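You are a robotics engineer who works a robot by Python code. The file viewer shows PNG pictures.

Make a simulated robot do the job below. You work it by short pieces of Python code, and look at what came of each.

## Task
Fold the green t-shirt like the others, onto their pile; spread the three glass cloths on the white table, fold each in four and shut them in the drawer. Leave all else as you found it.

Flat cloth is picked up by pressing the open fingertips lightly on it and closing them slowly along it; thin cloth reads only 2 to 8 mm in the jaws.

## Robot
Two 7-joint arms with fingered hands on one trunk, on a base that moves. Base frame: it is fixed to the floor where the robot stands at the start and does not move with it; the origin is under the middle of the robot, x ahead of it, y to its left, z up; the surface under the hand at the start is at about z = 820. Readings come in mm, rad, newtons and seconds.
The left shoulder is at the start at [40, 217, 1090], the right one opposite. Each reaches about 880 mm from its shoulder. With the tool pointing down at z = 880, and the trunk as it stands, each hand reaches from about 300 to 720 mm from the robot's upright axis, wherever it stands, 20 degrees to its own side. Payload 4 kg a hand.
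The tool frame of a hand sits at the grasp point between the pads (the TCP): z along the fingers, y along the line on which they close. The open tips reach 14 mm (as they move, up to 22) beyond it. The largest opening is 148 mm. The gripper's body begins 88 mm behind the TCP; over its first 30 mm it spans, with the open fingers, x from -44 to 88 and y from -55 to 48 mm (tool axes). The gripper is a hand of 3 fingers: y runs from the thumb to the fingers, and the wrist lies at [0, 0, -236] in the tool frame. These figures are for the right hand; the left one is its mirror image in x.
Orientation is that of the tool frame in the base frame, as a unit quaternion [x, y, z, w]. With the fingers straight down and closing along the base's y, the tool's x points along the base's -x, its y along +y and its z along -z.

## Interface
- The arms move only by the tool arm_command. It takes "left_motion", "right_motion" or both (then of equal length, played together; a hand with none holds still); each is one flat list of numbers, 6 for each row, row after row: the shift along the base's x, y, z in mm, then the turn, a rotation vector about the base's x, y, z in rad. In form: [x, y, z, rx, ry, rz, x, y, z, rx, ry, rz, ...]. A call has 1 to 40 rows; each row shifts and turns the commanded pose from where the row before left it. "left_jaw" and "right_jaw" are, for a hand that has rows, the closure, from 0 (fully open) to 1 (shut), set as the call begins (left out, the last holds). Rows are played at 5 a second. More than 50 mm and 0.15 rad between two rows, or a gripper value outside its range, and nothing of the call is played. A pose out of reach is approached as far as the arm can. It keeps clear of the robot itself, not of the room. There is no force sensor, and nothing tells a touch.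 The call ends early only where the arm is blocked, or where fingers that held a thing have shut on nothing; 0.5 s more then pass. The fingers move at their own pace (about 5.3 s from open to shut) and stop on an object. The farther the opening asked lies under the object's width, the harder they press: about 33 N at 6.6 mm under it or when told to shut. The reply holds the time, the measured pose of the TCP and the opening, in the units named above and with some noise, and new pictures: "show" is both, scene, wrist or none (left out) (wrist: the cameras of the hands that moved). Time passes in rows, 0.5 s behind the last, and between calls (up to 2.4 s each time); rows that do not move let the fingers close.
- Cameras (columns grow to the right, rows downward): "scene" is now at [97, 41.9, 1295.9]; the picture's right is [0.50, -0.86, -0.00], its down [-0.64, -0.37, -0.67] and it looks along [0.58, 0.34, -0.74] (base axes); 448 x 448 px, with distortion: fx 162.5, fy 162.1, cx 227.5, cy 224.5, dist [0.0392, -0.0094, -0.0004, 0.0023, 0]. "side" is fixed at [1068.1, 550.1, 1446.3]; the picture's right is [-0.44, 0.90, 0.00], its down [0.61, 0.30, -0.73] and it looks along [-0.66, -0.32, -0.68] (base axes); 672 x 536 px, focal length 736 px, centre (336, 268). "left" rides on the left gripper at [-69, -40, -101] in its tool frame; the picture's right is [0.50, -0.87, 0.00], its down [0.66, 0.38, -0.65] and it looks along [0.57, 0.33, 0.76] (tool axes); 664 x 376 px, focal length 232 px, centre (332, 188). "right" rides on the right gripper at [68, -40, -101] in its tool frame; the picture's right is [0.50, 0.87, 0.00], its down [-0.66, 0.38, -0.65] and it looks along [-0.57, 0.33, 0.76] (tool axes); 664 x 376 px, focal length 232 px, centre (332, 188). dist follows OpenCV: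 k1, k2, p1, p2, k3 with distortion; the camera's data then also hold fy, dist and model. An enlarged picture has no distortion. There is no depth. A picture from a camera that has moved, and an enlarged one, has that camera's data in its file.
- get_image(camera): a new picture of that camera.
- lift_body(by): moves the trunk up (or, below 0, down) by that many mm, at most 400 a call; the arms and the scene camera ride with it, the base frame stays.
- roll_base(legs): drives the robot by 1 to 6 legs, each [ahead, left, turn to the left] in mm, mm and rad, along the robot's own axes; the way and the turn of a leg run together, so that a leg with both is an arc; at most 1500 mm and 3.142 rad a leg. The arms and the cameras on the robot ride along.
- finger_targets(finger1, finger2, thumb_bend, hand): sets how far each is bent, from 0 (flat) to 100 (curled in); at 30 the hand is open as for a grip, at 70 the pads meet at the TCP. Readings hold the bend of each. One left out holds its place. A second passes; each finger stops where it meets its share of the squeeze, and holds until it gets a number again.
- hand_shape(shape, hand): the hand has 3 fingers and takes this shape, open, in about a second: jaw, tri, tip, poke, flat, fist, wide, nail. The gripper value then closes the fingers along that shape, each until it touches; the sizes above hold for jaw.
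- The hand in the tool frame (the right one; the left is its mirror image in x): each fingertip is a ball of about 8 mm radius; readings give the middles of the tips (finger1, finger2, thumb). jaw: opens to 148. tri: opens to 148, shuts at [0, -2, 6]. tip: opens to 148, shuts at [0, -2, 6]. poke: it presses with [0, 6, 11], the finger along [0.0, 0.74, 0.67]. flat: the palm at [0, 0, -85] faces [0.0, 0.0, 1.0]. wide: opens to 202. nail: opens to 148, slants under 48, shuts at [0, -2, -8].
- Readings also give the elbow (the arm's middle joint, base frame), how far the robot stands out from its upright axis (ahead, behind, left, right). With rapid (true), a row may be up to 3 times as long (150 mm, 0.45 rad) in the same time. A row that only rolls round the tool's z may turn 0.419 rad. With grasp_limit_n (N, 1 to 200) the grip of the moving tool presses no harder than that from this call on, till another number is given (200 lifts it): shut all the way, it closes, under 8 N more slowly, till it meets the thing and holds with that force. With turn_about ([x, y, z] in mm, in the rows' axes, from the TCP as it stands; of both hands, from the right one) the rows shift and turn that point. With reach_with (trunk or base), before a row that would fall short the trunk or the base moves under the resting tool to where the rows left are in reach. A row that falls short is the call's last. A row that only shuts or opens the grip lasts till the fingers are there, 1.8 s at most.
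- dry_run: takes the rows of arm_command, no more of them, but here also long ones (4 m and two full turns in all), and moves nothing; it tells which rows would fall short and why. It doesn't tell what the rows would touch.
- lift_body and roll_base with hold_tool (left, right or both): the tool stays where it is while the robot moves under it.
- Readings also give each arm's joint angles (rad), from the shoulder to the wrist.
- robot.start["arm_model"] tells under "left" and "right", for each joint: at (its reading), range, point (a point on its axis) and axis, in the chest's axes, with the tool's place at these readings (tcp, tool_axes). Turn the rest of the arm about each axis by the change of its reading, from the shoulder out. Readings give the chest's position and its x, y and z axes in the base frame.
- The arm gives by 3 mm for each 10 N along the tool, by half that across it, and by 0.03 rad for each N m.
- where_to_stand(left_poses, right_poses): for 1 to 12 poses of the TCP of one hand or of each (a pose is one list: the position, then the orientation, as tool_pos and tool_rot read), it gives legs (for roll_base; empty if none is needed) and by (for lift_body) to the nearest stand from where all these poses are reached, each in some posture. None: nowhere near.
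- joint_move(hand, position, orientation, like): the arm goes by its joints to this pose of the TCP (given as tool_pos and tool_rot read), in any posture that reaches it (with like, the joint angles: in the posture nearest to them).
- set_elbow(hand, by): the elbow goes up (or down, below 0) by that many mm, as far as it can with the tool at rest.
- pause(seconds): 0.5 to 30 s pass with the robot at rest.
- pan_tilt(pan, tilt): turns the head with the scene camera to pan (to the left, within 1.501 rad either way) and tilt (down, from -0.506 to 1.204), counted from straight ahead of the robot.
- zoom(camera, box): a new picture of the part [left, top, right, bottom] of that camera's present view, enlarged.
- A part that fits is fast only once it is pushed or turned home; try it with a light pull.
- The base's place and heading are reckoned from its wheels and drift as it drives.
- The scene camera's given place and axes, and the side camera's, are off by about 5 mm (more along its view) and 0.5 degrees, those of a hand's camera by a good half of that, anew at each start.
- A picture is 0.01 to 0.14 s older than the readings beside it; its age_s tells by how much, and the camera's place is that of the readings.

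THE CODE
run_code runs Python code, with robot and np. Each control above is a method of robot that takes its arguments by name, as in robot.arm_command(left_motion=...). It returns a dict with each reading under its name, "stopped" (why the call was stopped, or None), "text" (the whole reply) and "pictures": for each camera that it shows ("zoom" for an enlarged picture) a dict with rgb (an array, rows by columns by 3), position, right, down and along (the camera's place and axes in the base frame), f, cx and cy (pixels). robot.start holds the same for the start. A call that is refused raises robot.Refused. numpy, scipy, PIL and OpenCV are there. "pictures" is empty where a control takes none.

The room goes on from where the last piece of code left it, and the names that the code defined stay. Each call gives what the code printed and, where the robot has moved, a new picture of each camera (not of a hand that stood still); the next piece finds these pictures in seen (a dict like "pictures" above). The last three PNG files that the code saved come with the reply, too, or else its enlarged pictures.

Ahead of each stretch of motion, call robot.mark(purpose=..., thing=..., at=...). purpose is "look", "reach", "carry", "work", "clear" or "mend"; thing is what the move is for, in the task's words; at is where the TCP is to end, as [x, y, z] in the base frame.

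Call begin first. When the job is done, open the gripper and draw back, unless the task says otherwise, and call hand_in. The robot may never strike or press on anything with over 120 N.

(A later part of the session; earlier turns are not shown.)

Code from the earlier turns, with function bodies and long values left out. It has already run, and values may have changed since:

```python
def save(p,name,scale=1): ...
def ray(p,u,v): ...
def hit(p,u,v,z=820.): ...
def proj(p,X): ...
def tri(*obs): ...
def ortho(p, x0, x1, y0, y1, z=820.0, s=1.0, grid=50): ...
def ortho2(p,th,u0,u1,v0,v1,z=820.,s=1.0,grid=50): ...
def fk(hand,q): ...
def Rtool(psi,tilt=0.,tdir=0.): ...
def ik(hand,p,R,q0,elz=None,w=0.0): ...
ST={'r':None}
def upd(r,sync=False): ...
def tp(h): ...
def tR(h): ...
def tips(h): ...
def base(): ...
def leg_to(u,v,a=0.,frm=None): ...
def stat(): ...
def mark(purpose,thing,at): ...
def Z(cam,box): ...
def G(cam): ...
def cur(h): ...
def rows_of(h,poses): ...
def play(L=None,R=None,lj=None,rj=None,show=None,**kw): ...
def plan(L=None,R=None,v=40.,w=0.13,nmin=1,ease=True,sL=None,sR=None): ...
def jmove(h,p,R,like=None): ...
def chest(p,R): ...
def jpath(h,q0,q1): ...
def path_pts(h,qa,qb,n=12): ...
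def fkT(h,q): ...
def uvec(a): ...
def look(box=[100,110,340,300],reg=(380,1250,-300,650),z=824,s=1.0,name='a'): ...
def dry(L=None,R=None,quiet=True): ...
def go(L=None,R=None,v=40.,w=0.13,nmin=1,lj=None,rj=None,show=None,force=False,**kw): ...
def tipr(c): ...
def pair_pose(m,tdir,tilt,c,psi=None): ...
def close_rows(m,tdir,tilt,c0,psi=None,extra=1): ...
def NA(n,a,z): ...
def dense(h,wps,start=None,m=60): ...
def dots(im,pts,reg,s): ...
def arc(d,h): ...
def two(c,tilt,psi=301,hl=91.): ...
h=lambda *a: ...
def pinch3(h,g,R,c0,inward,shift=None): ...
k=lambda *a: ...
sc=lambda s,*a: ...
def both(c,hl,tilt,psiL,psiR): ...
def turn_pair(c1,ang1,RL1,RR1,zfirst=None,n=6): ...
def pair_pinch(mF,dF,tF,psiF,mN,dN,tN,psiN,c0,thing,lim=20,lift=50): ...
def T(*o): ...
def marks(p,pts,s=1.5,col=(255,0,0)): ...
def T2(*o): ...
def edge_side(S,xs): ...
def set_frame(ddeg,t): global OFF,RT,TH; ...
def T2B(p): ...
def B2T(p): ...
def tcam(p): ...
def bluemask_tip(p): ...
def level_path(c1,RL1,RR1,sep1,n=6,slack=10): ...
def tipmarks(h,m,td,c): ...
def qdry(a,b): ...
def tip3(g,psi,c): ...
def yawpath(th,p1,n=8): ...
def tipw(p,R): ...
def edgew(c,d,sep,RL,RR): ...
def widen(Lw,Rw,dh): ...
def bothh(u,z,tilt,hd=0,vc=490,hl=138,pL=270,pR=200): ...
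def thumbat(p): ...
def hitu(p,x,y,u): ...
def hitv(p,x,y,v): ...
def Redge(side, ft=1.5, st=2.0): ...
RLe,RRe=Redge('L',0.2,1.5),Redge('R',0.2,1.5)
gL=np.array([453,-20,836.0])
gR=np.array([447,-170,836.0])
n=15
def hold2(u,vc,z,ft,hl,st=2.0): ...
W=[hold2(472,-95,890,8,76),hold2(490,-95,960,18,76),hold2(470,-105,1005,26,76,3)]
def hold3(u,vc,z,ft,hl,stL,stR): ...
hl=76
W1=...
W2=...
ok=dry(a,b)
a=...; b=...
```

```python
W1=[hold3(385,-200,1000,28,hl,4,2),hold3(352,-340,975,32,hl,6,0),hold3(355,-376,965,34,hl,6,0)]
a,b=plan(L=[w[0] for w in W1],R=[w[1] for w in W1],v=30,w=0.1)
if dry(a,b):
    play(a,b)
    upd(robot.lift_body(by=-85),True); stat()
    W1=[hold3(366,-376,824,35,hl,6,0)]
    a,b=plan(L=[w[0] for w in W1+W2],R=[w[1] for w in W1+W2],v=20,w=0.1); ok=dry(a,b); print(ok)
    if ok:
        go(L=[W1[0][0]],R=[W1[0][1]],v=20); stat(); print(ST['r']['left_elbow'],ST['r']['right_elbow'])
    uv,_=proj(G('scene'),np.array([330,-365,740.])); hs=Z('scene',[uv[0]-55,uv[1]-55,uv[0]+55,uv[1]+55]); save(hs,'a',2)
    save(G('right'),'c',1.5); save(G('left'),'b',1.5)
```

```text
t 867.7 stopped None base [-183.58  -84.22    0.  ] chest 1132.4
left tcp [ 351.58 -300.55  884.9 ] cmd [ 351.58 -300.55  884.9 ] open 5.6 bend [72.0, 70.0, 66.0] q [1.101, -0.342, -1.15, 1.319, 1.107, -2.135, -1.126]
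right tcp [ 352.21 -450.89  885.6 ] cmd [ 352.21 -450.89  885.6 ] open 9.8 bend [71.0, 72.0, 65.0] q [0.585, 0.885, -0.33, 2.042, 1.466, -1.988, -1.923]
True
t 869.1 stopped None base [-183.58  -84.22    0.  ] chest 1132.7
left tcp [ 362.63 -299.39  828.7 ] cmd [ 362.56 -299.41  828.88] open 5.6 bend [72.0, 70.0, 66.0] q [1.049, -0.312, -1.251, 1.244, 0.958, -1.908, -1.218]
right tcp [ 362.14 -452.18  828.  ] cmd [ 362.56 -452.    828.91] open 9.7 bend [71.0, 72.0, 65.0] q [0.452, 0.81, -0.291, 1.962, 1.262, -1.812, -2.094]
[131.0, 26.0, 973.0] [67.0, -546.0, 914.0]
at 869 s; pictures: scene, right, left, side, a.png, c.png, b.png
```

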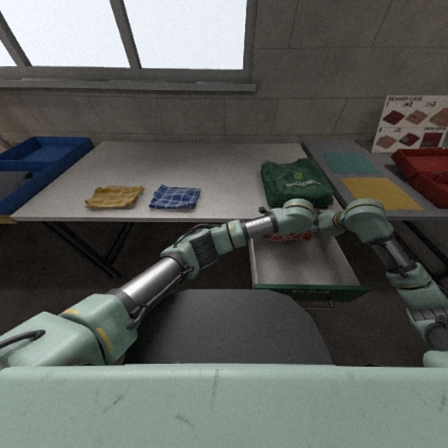

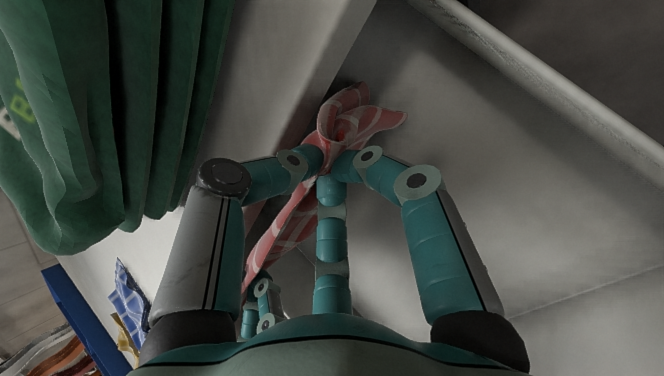

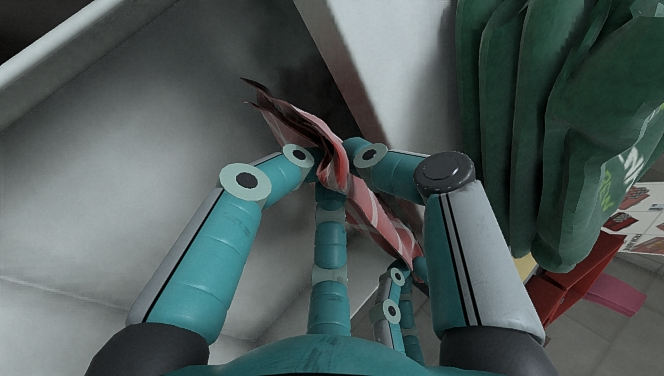

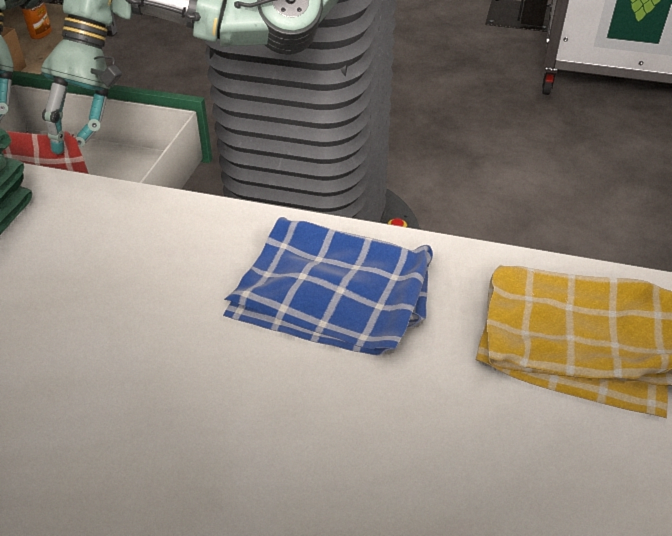

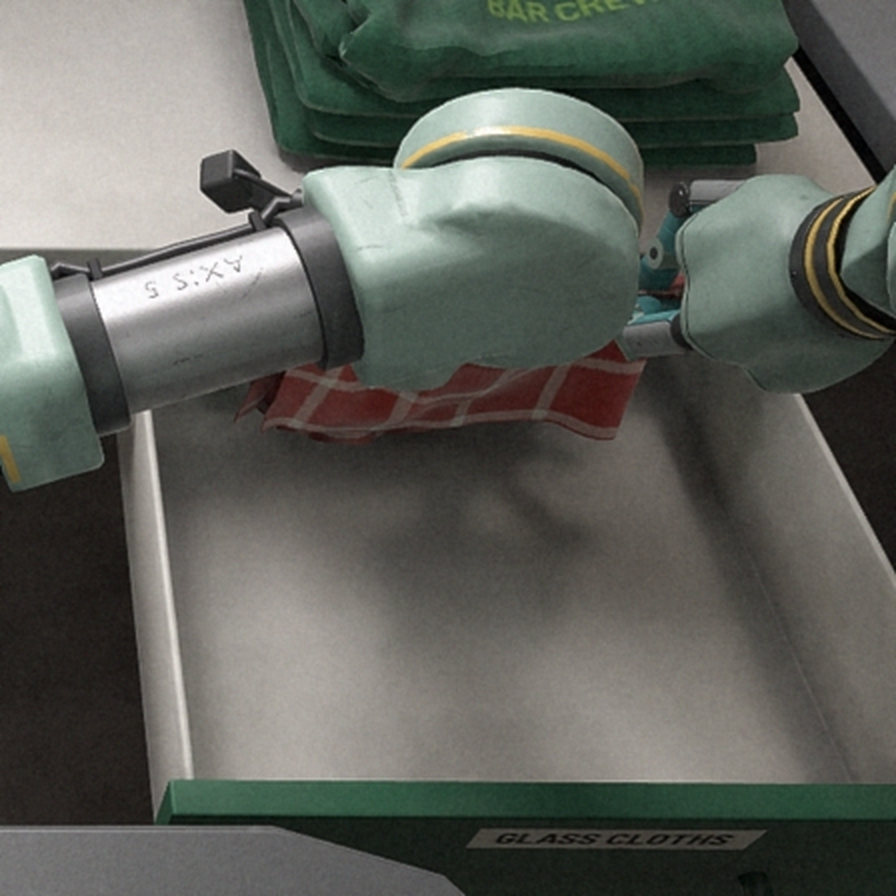

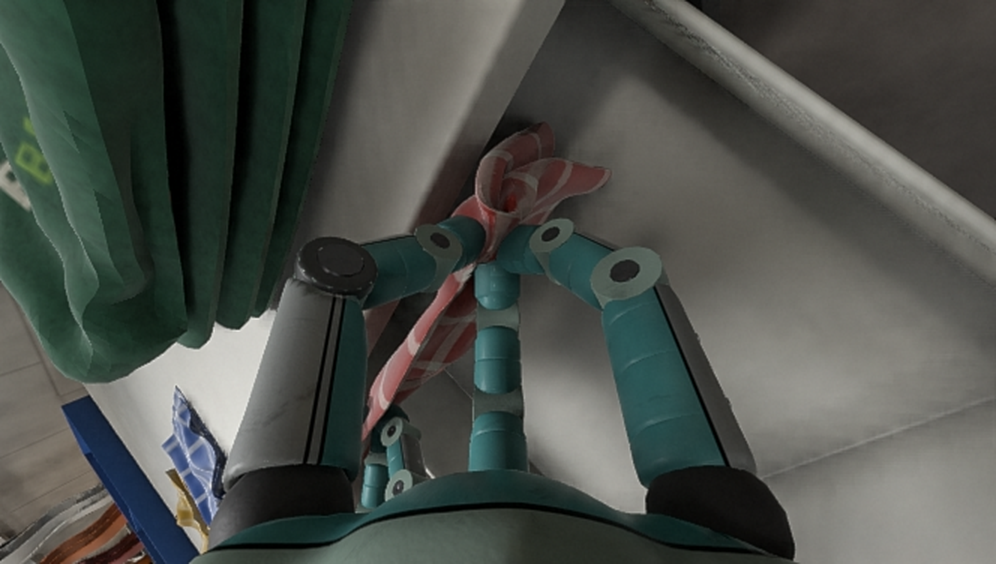

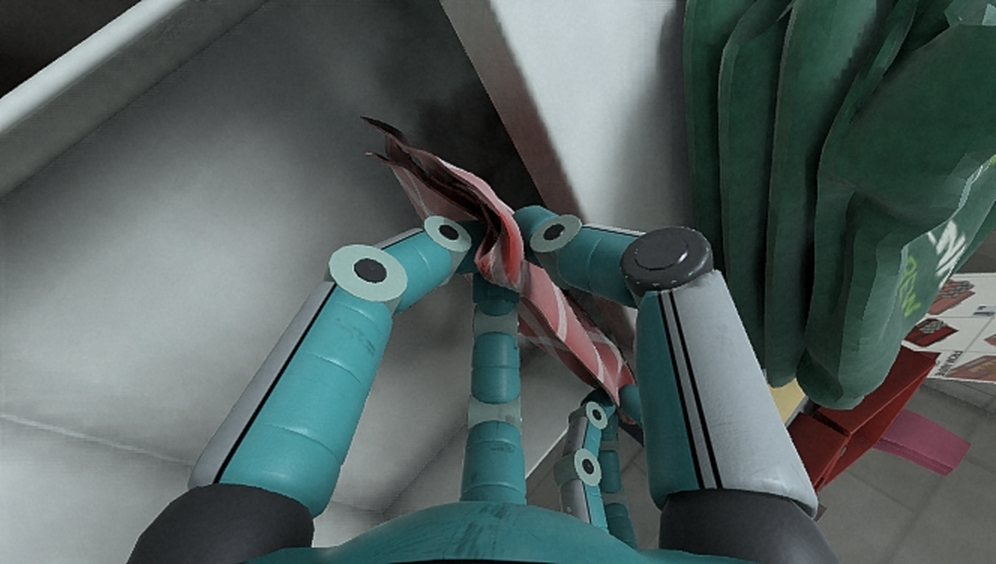

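```python
a,b=plan(L=[w[0] for w in W2],R=[w[1] for w in W2],v=20,w=0.1)
if dry(a,b):
    play(a,b); stat(); print(ST['r']['left_elbow'],ST['r']['right_elbow'])
    uv,_=proj(G('scene'),np.array([300,-365,720.])); hs=Z('scene',[uv[0]-55,uv[1]-55,uv[0]+55,uv[1]+55]); save(hs,'a',2)
    save(G('right'),'c',1.5); save(G('left'),'b',1.5)
```

```text
t 871.7 stopped None base [-183.58  -84.22    0.  ] chest 1133.3
left tcp [ 259.81 -299.1   708.4 ] cmd [ 260.45 -299.48  708.77] open 5.6 bend [72.0, 70.0, 66.0] q [0.866, -0.318, -1.306, 1.189, 1.129, -1.899, -1.197]
right tcp [ 259.69 -451.55  708.  ] cmd [ 260.45 -452.    708.8 ] open 9.8 bend [71.0, 72.0, 65.0] q [0.267, 0.843, -0.374, 1.929, 1.375, -1.89, -2.023]
[96.0, 18.0, 921.0] [24.0, -560.0, 899.0]
at 872 s; pictures: scene, right, left, side, a.png, c.png, b.png
```

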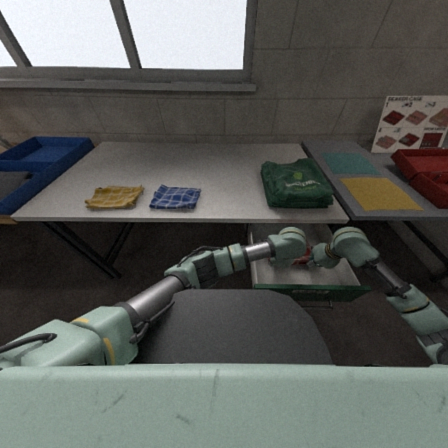

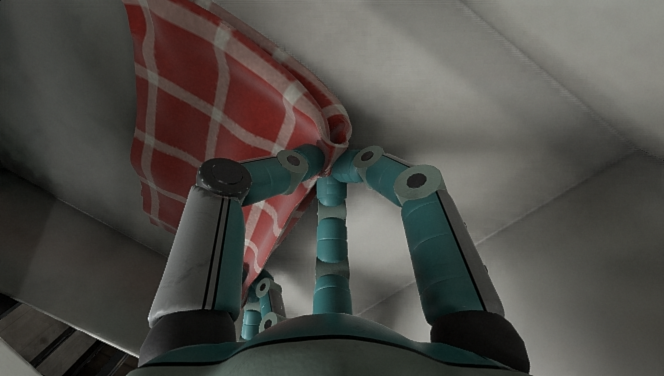

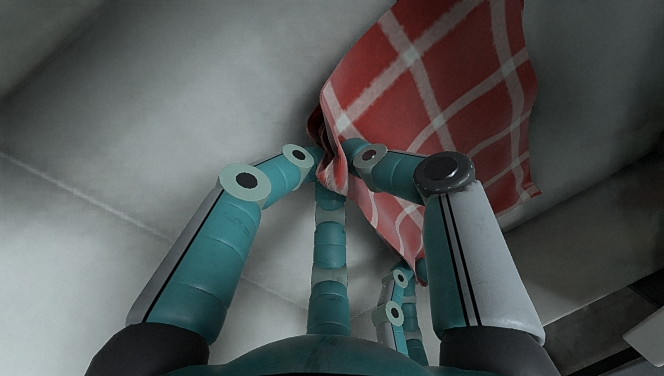

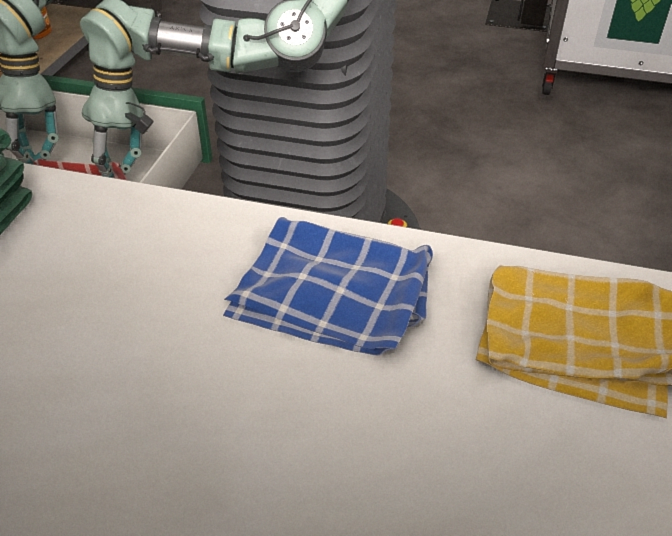

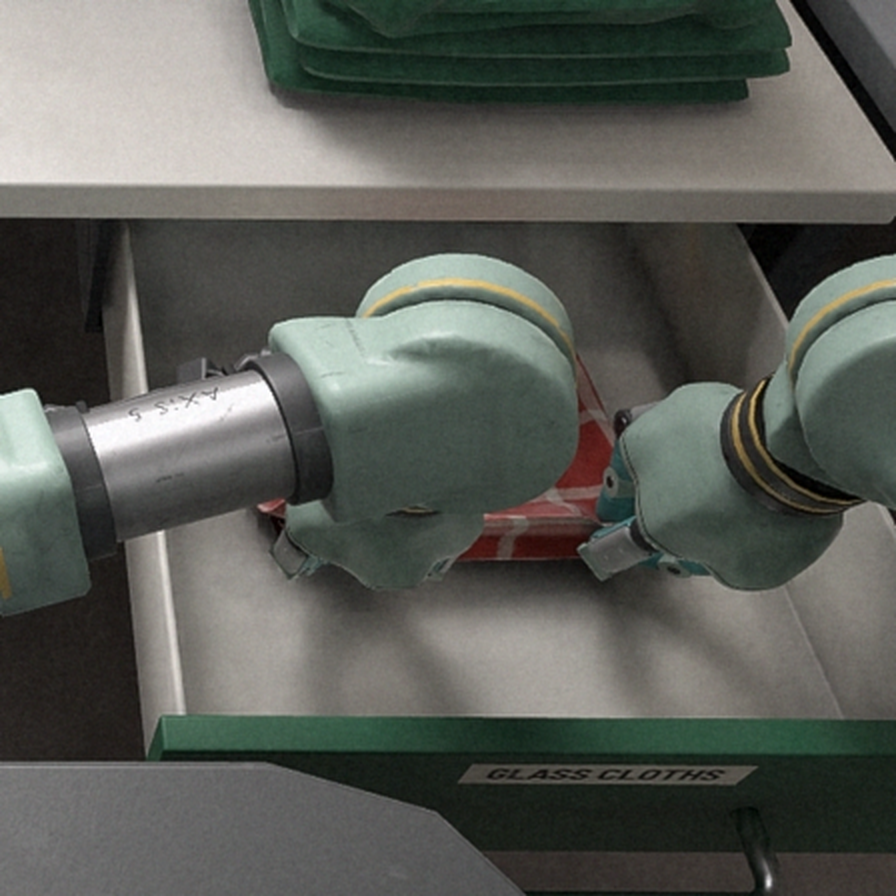

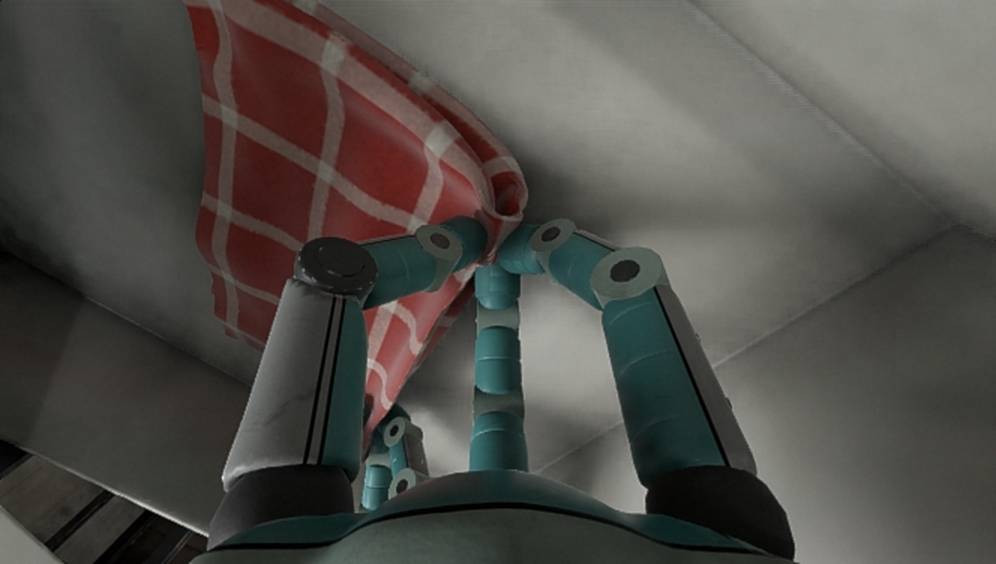

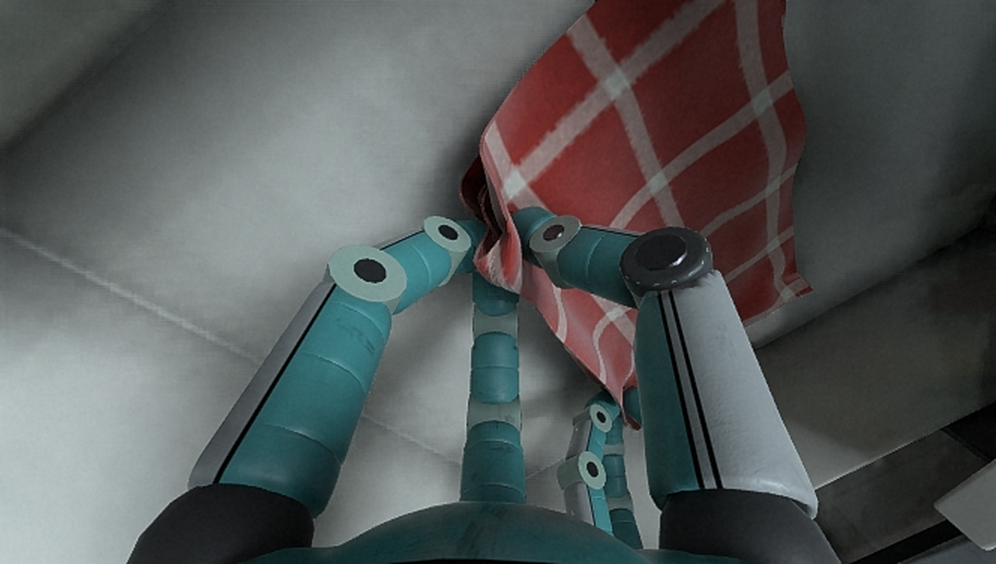

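```python
def release_rows(back=20,more=14,top=(310,940),vc=-250):
    pL,RL=cur('left'); pR,RR=cur('right'); n=8
    a=[(pL+np.array([-back,0,0])*(i+1)/n,RL) for i in range(n)]; b=[(pR+np.array([-back,0,0])*(i+1)/n,RR) for i in range(n)]
    for d in ([-back-more/2,0,4],[-back-more,0,14],[-back-more,0,38],[-back-more+8,0,75]):
        a.append((pL+d,RL)); b.append((pR+d,RR))
    return a,b
a,b=release_rows()
if dry(a,b):
    mark('clear','red glass cloth',a[-1][0])
    play(a,b,lj=0.7,rj=0.7); stat()
    save(G('right'),'c',1.5); save(G('left'),'b',1.5)
```

```text
t 875.6 stopped None base [-183.58  -84.22    0.  ] chest 1133.4
left tcp [ 235.02 -298.73  783.5 ] cmd [ 234.45 -299.48  783.77] open 46.1 bend [58.0, 58.0, 57.0] q [0.915, -0.325, -1.237, 1.412, 1.372, -2.267, -0.918]
right tcp [ 234.3 -452.3  782.3] cmd [ 234.45 -452.    783.8 ] open 45.4 bend [58.0, 58.0, 58.0] q [0.333, 1.002, -0.379, 2.131, 1.621, -2.03, -1.792]
at 876 s; pictures: scene, right, left, side, c.png, b.png
```

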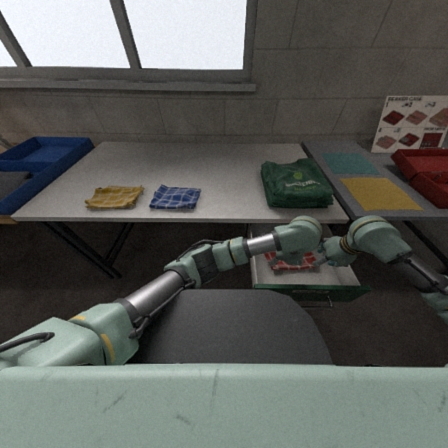

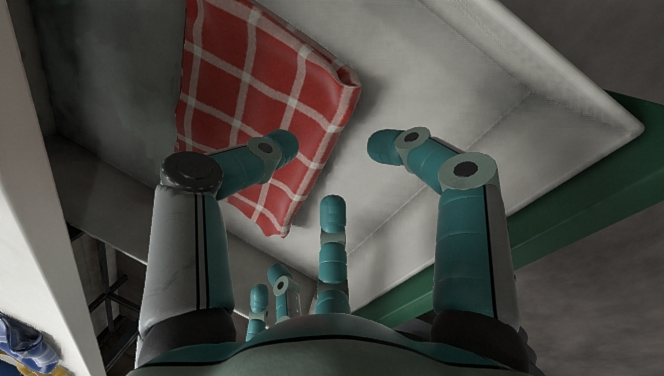

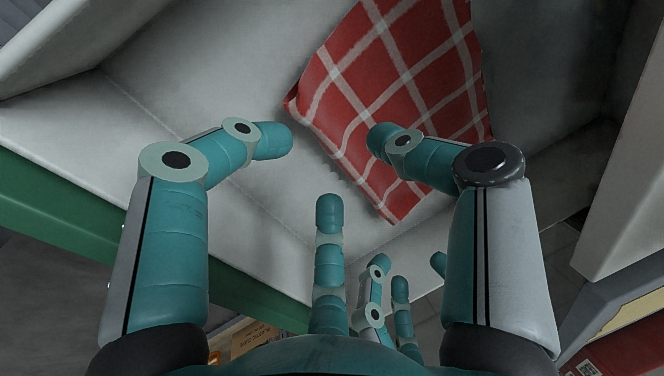

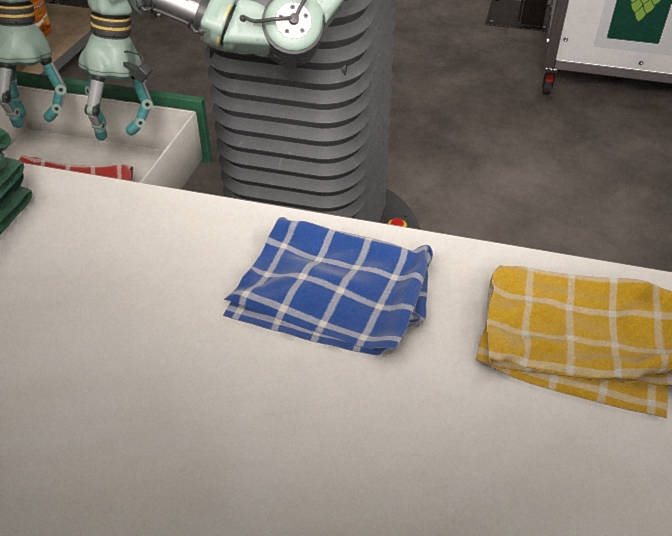

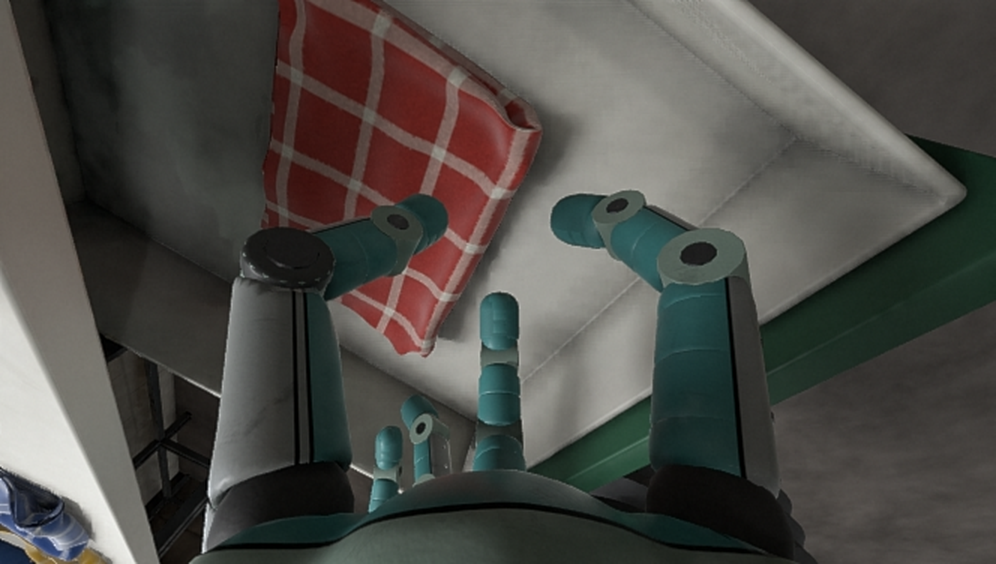

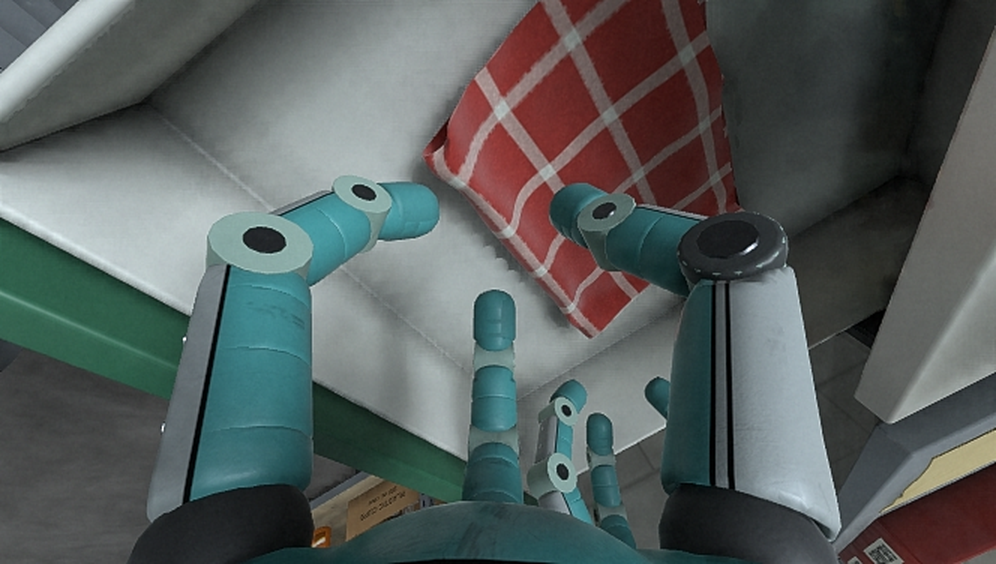

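```python
W=[hold3(265,-350,880,14,78,5,1),hold3(340,-200,915,8,80,3,2),hold3(385,-84,915,4,82,2,2)]
a,b=plan(L=[w[0] for w in W],R=[w[1] for w in W],v=38,w=0.1)
if dry(a,b):
    mark('reach','blue glass cloth',[455,250,836])
    play(a,b,lj=0.5,rj=0.5)
    uv,_=proj(G('scene'),np.array([300,-365,690.])); hs=Z('scene',[uv[0]-45,uv[1]-45,uv[0]+45,uv[1]+45]); save(ortho(hs,110,480,-560,-170,z=682,s=2.2),'a')
    upd(robot.roll_base(legs=[leg_to(-184,168,0.0)]),True); stat()
    uv,_=proj(G('scene'),np.array([520,165,825.])); hs=Z('scene',[uv[0]-34,uv[1]-34,uv[0]+34,uv[1]+34]); save(hs,'b',2)
    save(Z('side',[200,180,460,388]),'c',1.5)
```

```text
t 881.7 stopped None base [-186.01  163.31    0.  ] chest 1133.1
left tcp [384.26 250.5  920.2 ] cmd [384.26 250.5  920.2 ] open 73.4 bend [50.0, 50.0, 50.0] q [1.33, 0.3, -1.065, 1.436, 2.14, -2.414, -1.227]
right tcp [384.49  85.82 919.5 ] cmd [384.49  85.82 919.5 ] open 73.5 bend [50.0, 50.0, 50.0] q [1.318, 0.288, -1.044, 1.438, 2.142, -2.447, -1.189]
at 882 s; pictures: scene, right, left, side, a.png, b.png, c.png
```

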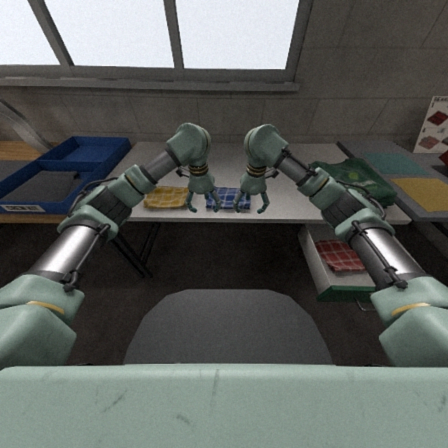

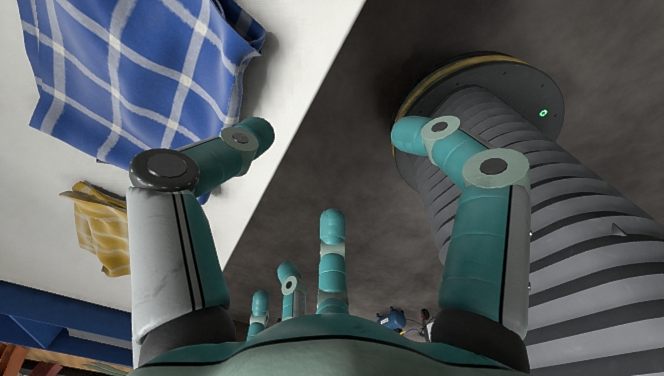

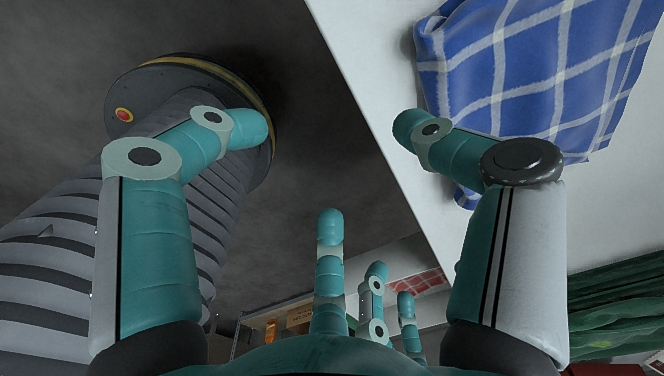

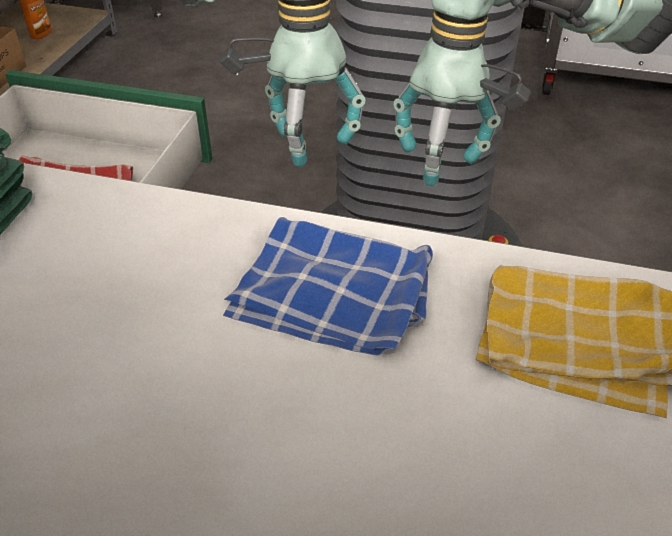

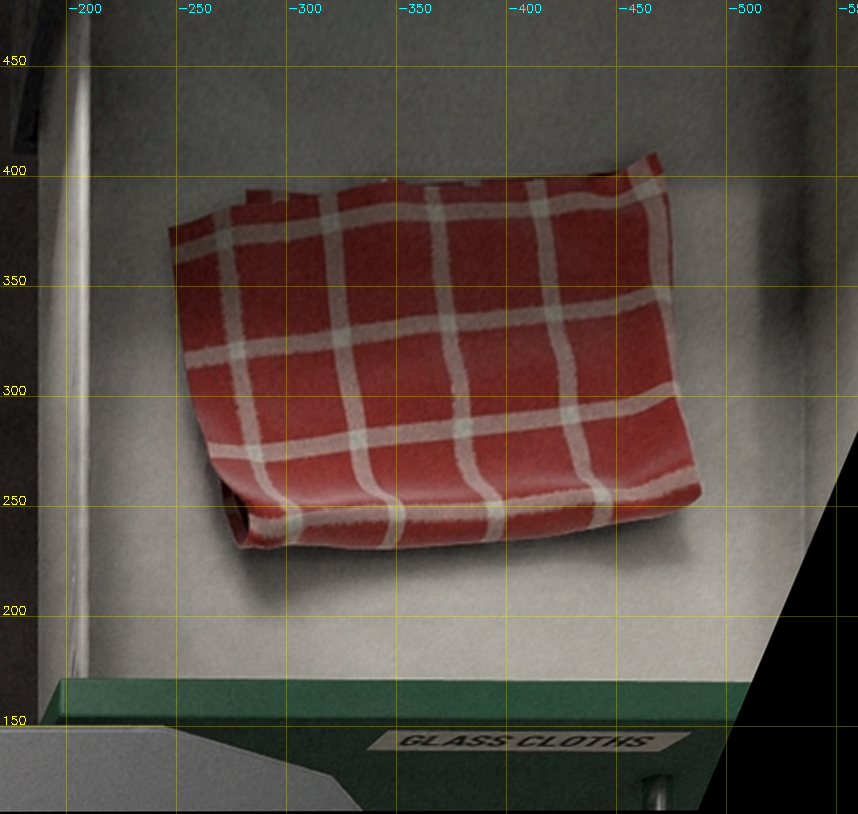

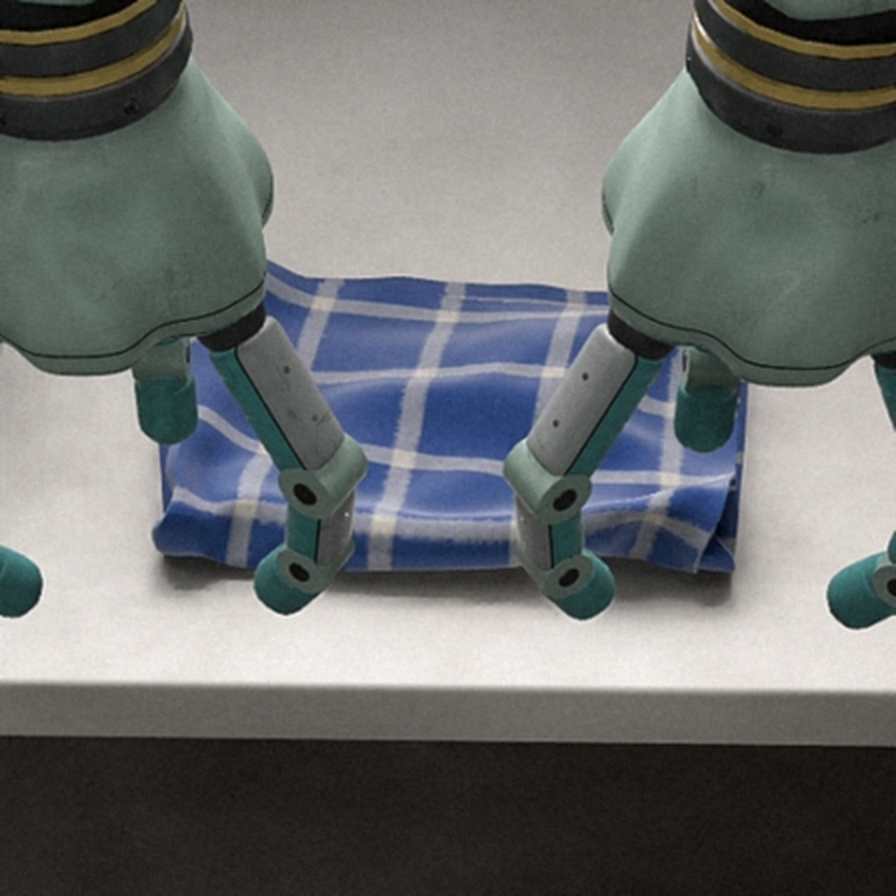

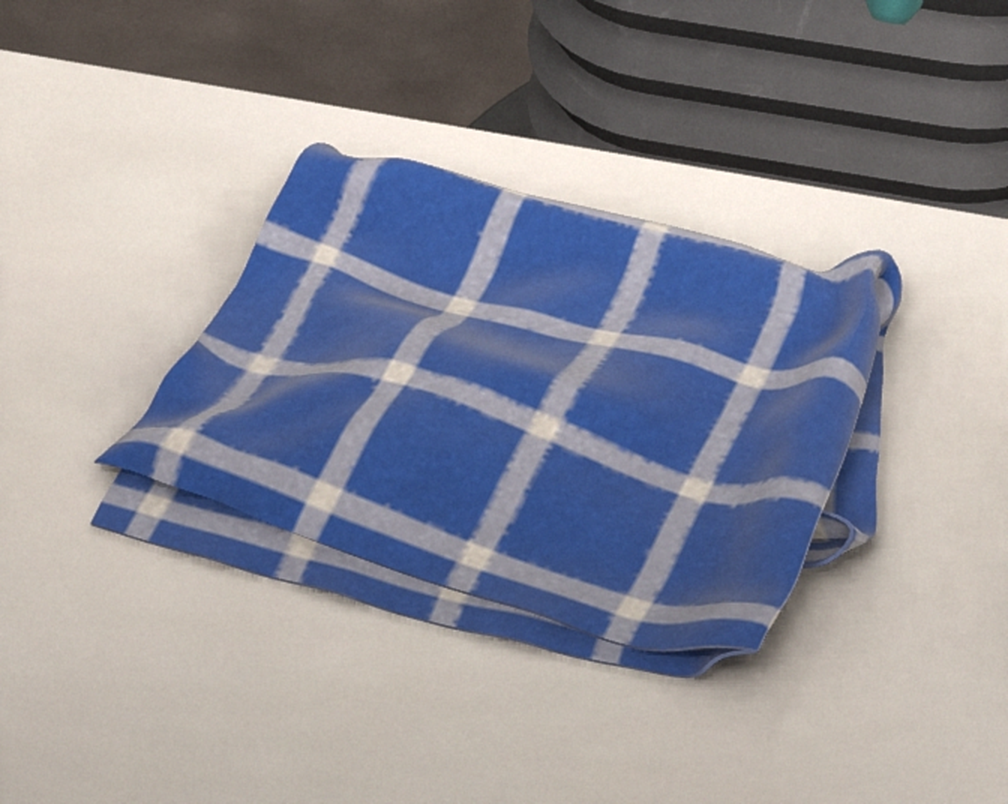

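```python
stat()
pl=G('left'); pr=G('right'); ps=G('side'); pc=G('scene')
save(pl,'l.png',1.5); save(pr,'r.png',1.5); save(ps,'s.png',1.5)
```

```text
t 881.7 stopped None base [-186.01  163.31    0.  ] chest 1133.1
left tcp [384.26 250.5  920.2 ] cmd [384.26 250.5  920.2 ] open 73.4 bend [50.0, 50.0, 50.0] q [1.33, 0.3, -1.065, 1.436, 2.14, -2.414, -1.227]
right tcp [384.49  85.82 919.5 ] cmd [384.49  85.82 919.5 ] open 73.5 bend [50.0, 50.0, 50.0] q [1.318, 0.288, -1.044, 1.438, 2.142, -2.447, -1.189]
at 882 s; pictures: l.png.png, r.png.png, s.png.png
```

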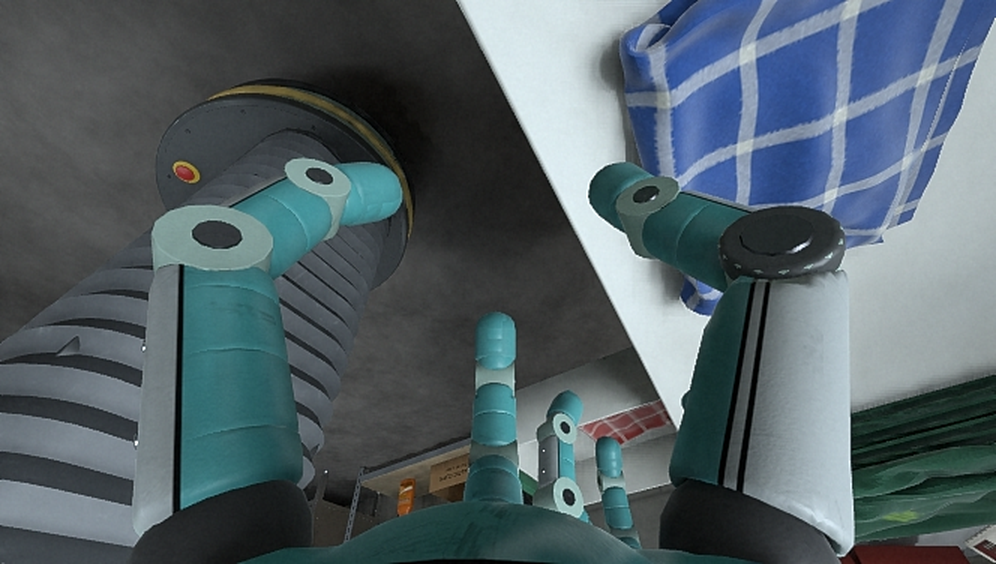

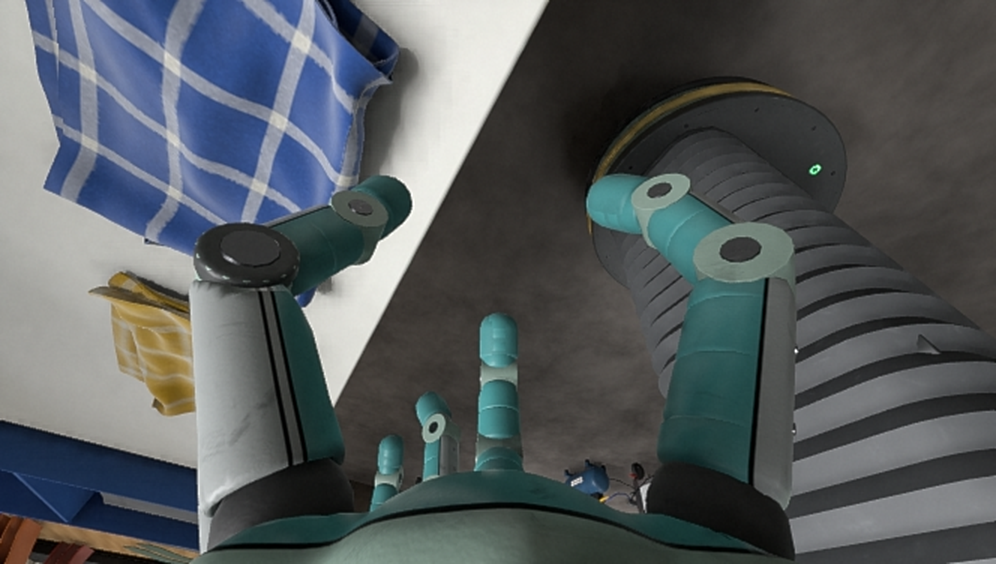

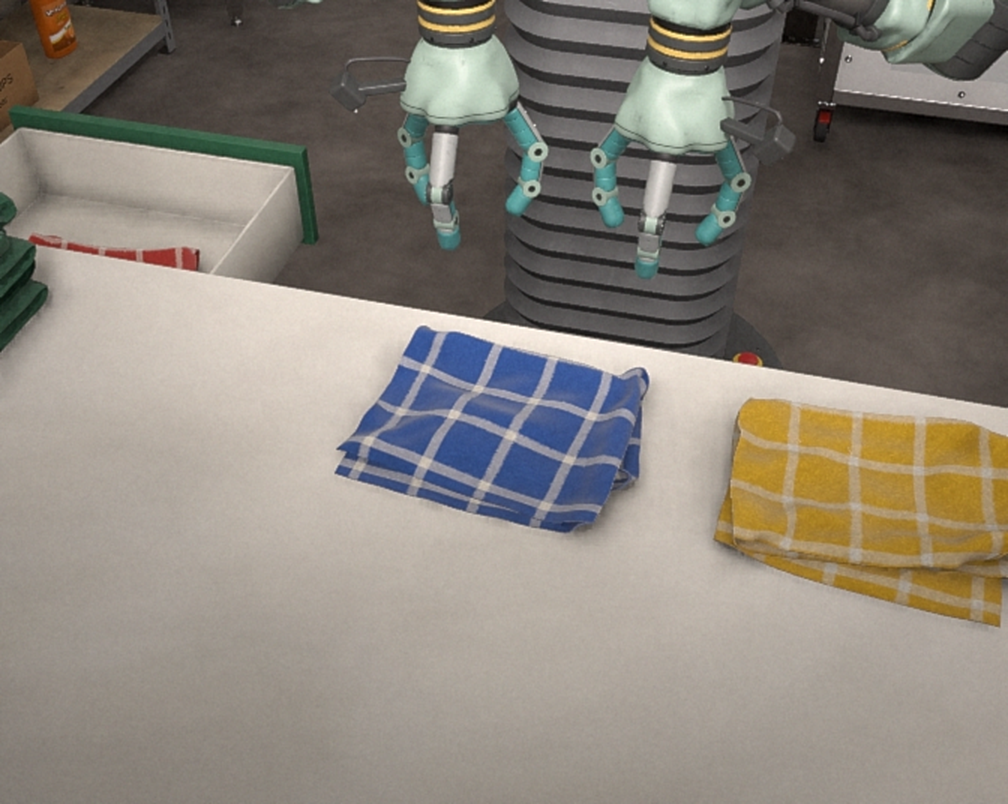

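```python
ims=[ortho(p,400,680,20,320,z=830,s=2.0) for p in (pl,pr,ps)]
save(np.concatenate(ims,1),'o')
zl=Z('left',[380,0,664,220]); zr=Z('right',[0,0,300,220])
save(zl,'zl',1.4); save(zr,'zr',1.4)
print(zl['rgb'].shape,zr['rgb'].shape)
```

```text
(376, 664, 3) (376, 664, 3)
at 882 s; pictures: o.png, zl.png, zr.png
```

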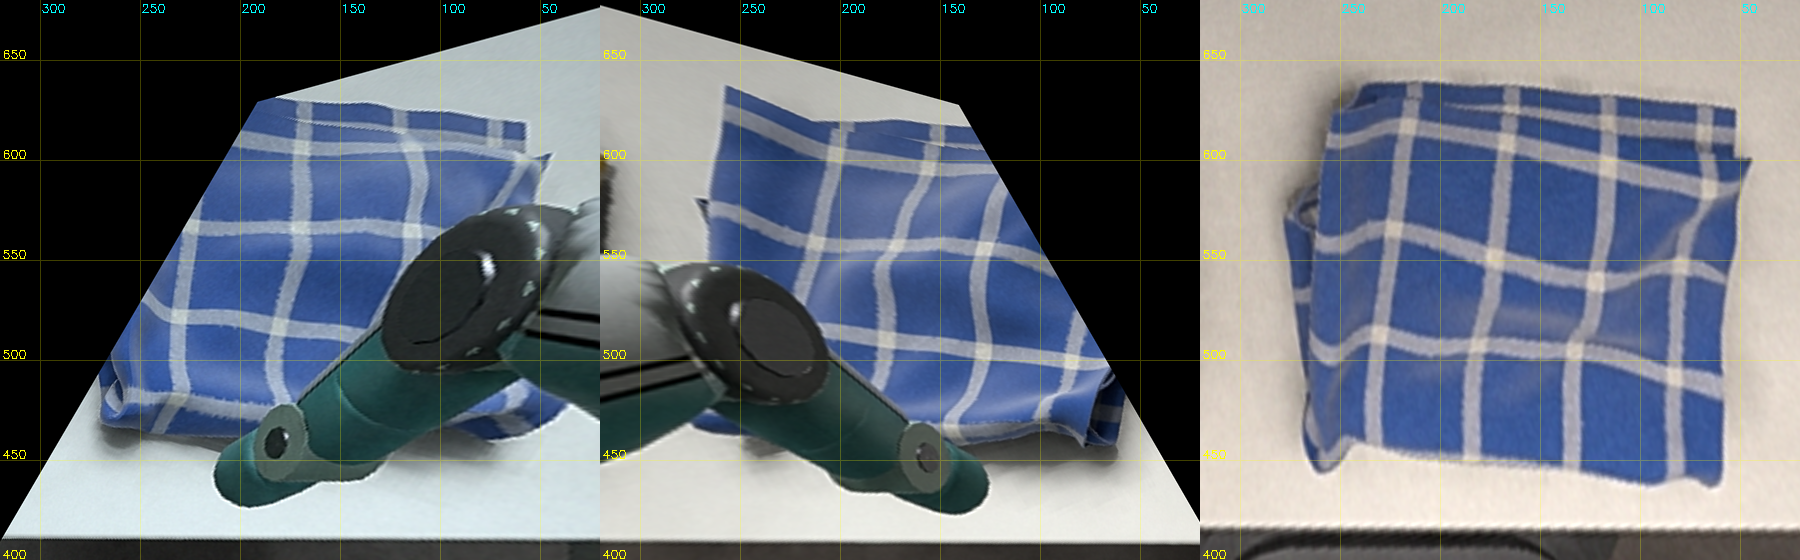

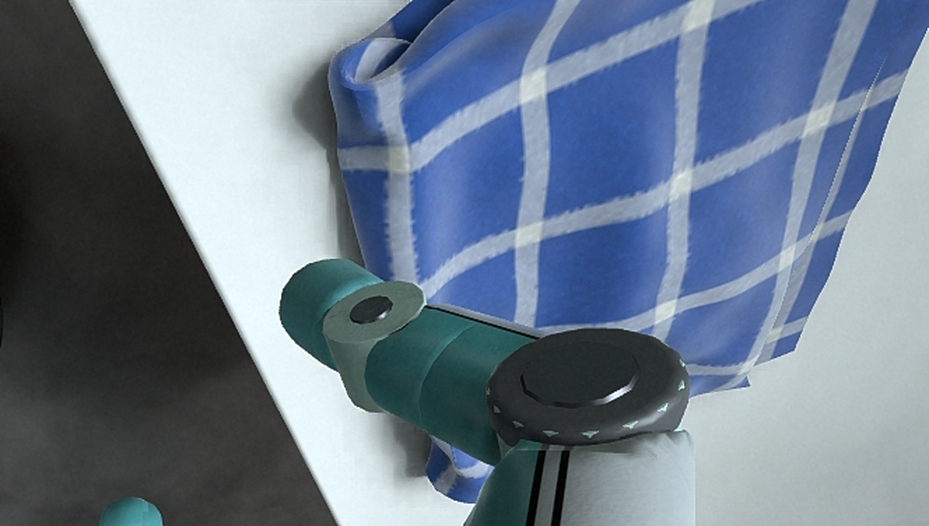

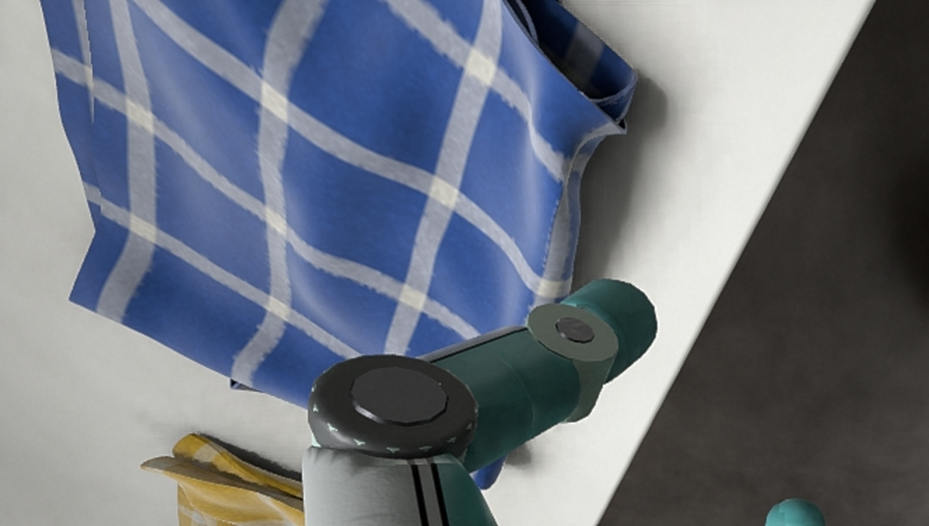

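```python
RL=Redge('L',0.2,1.5); RR=Redge('R',0.2,1.5)
mark('reach','blue glass cloth',[466,243,836])
go(L=[([440,246,905],RL),([464,243,882],RL),([466,243,862],RL)],R=[([434,85,905],RR),([453,84,882],RR),([455,84,862],RR)],v=22,lj=0.44,rj=0.52)
stat(); print(tips('left'),tips('right'))
pl=G('left'); pr=G('right'); save(pl,'l',1.5); save(pr,'r',1.5); save(Z('side',[190,90,490,370]),'s',1.3)
```

```text
t 884.4 stopped None base [-186.02  163.21    0.  ] chest 1133.1
left tcp [465.97 242.45 861.5 ] cmd [466. 243. 862.] open 82.0 bend [48.0, 48.0, 48.0] q [1.319, 0.03, -0.906, 0.735, 1.691, -2.199, -1.829]
right tcp [455.37  83.27 862.4 ] cmd [455.  84. 862.] open 70.8 bend [51.0, 51.0, 51.0] q [1.279, 0.072, -0.874, 0.857, 1.74, -2.29, -1.714]
[[442.01 284.93 855.35]
 [441.51 199.23 856.05]
 [515.61 242.08 855.93]] [[434.07  46.24 855.41]
 [433.89 120.64 856.5 ]
 [499.38  83.5  856.4 ]]
at 884 s; pictures: scene, right, left, side, l.png, r.png, s.png
```

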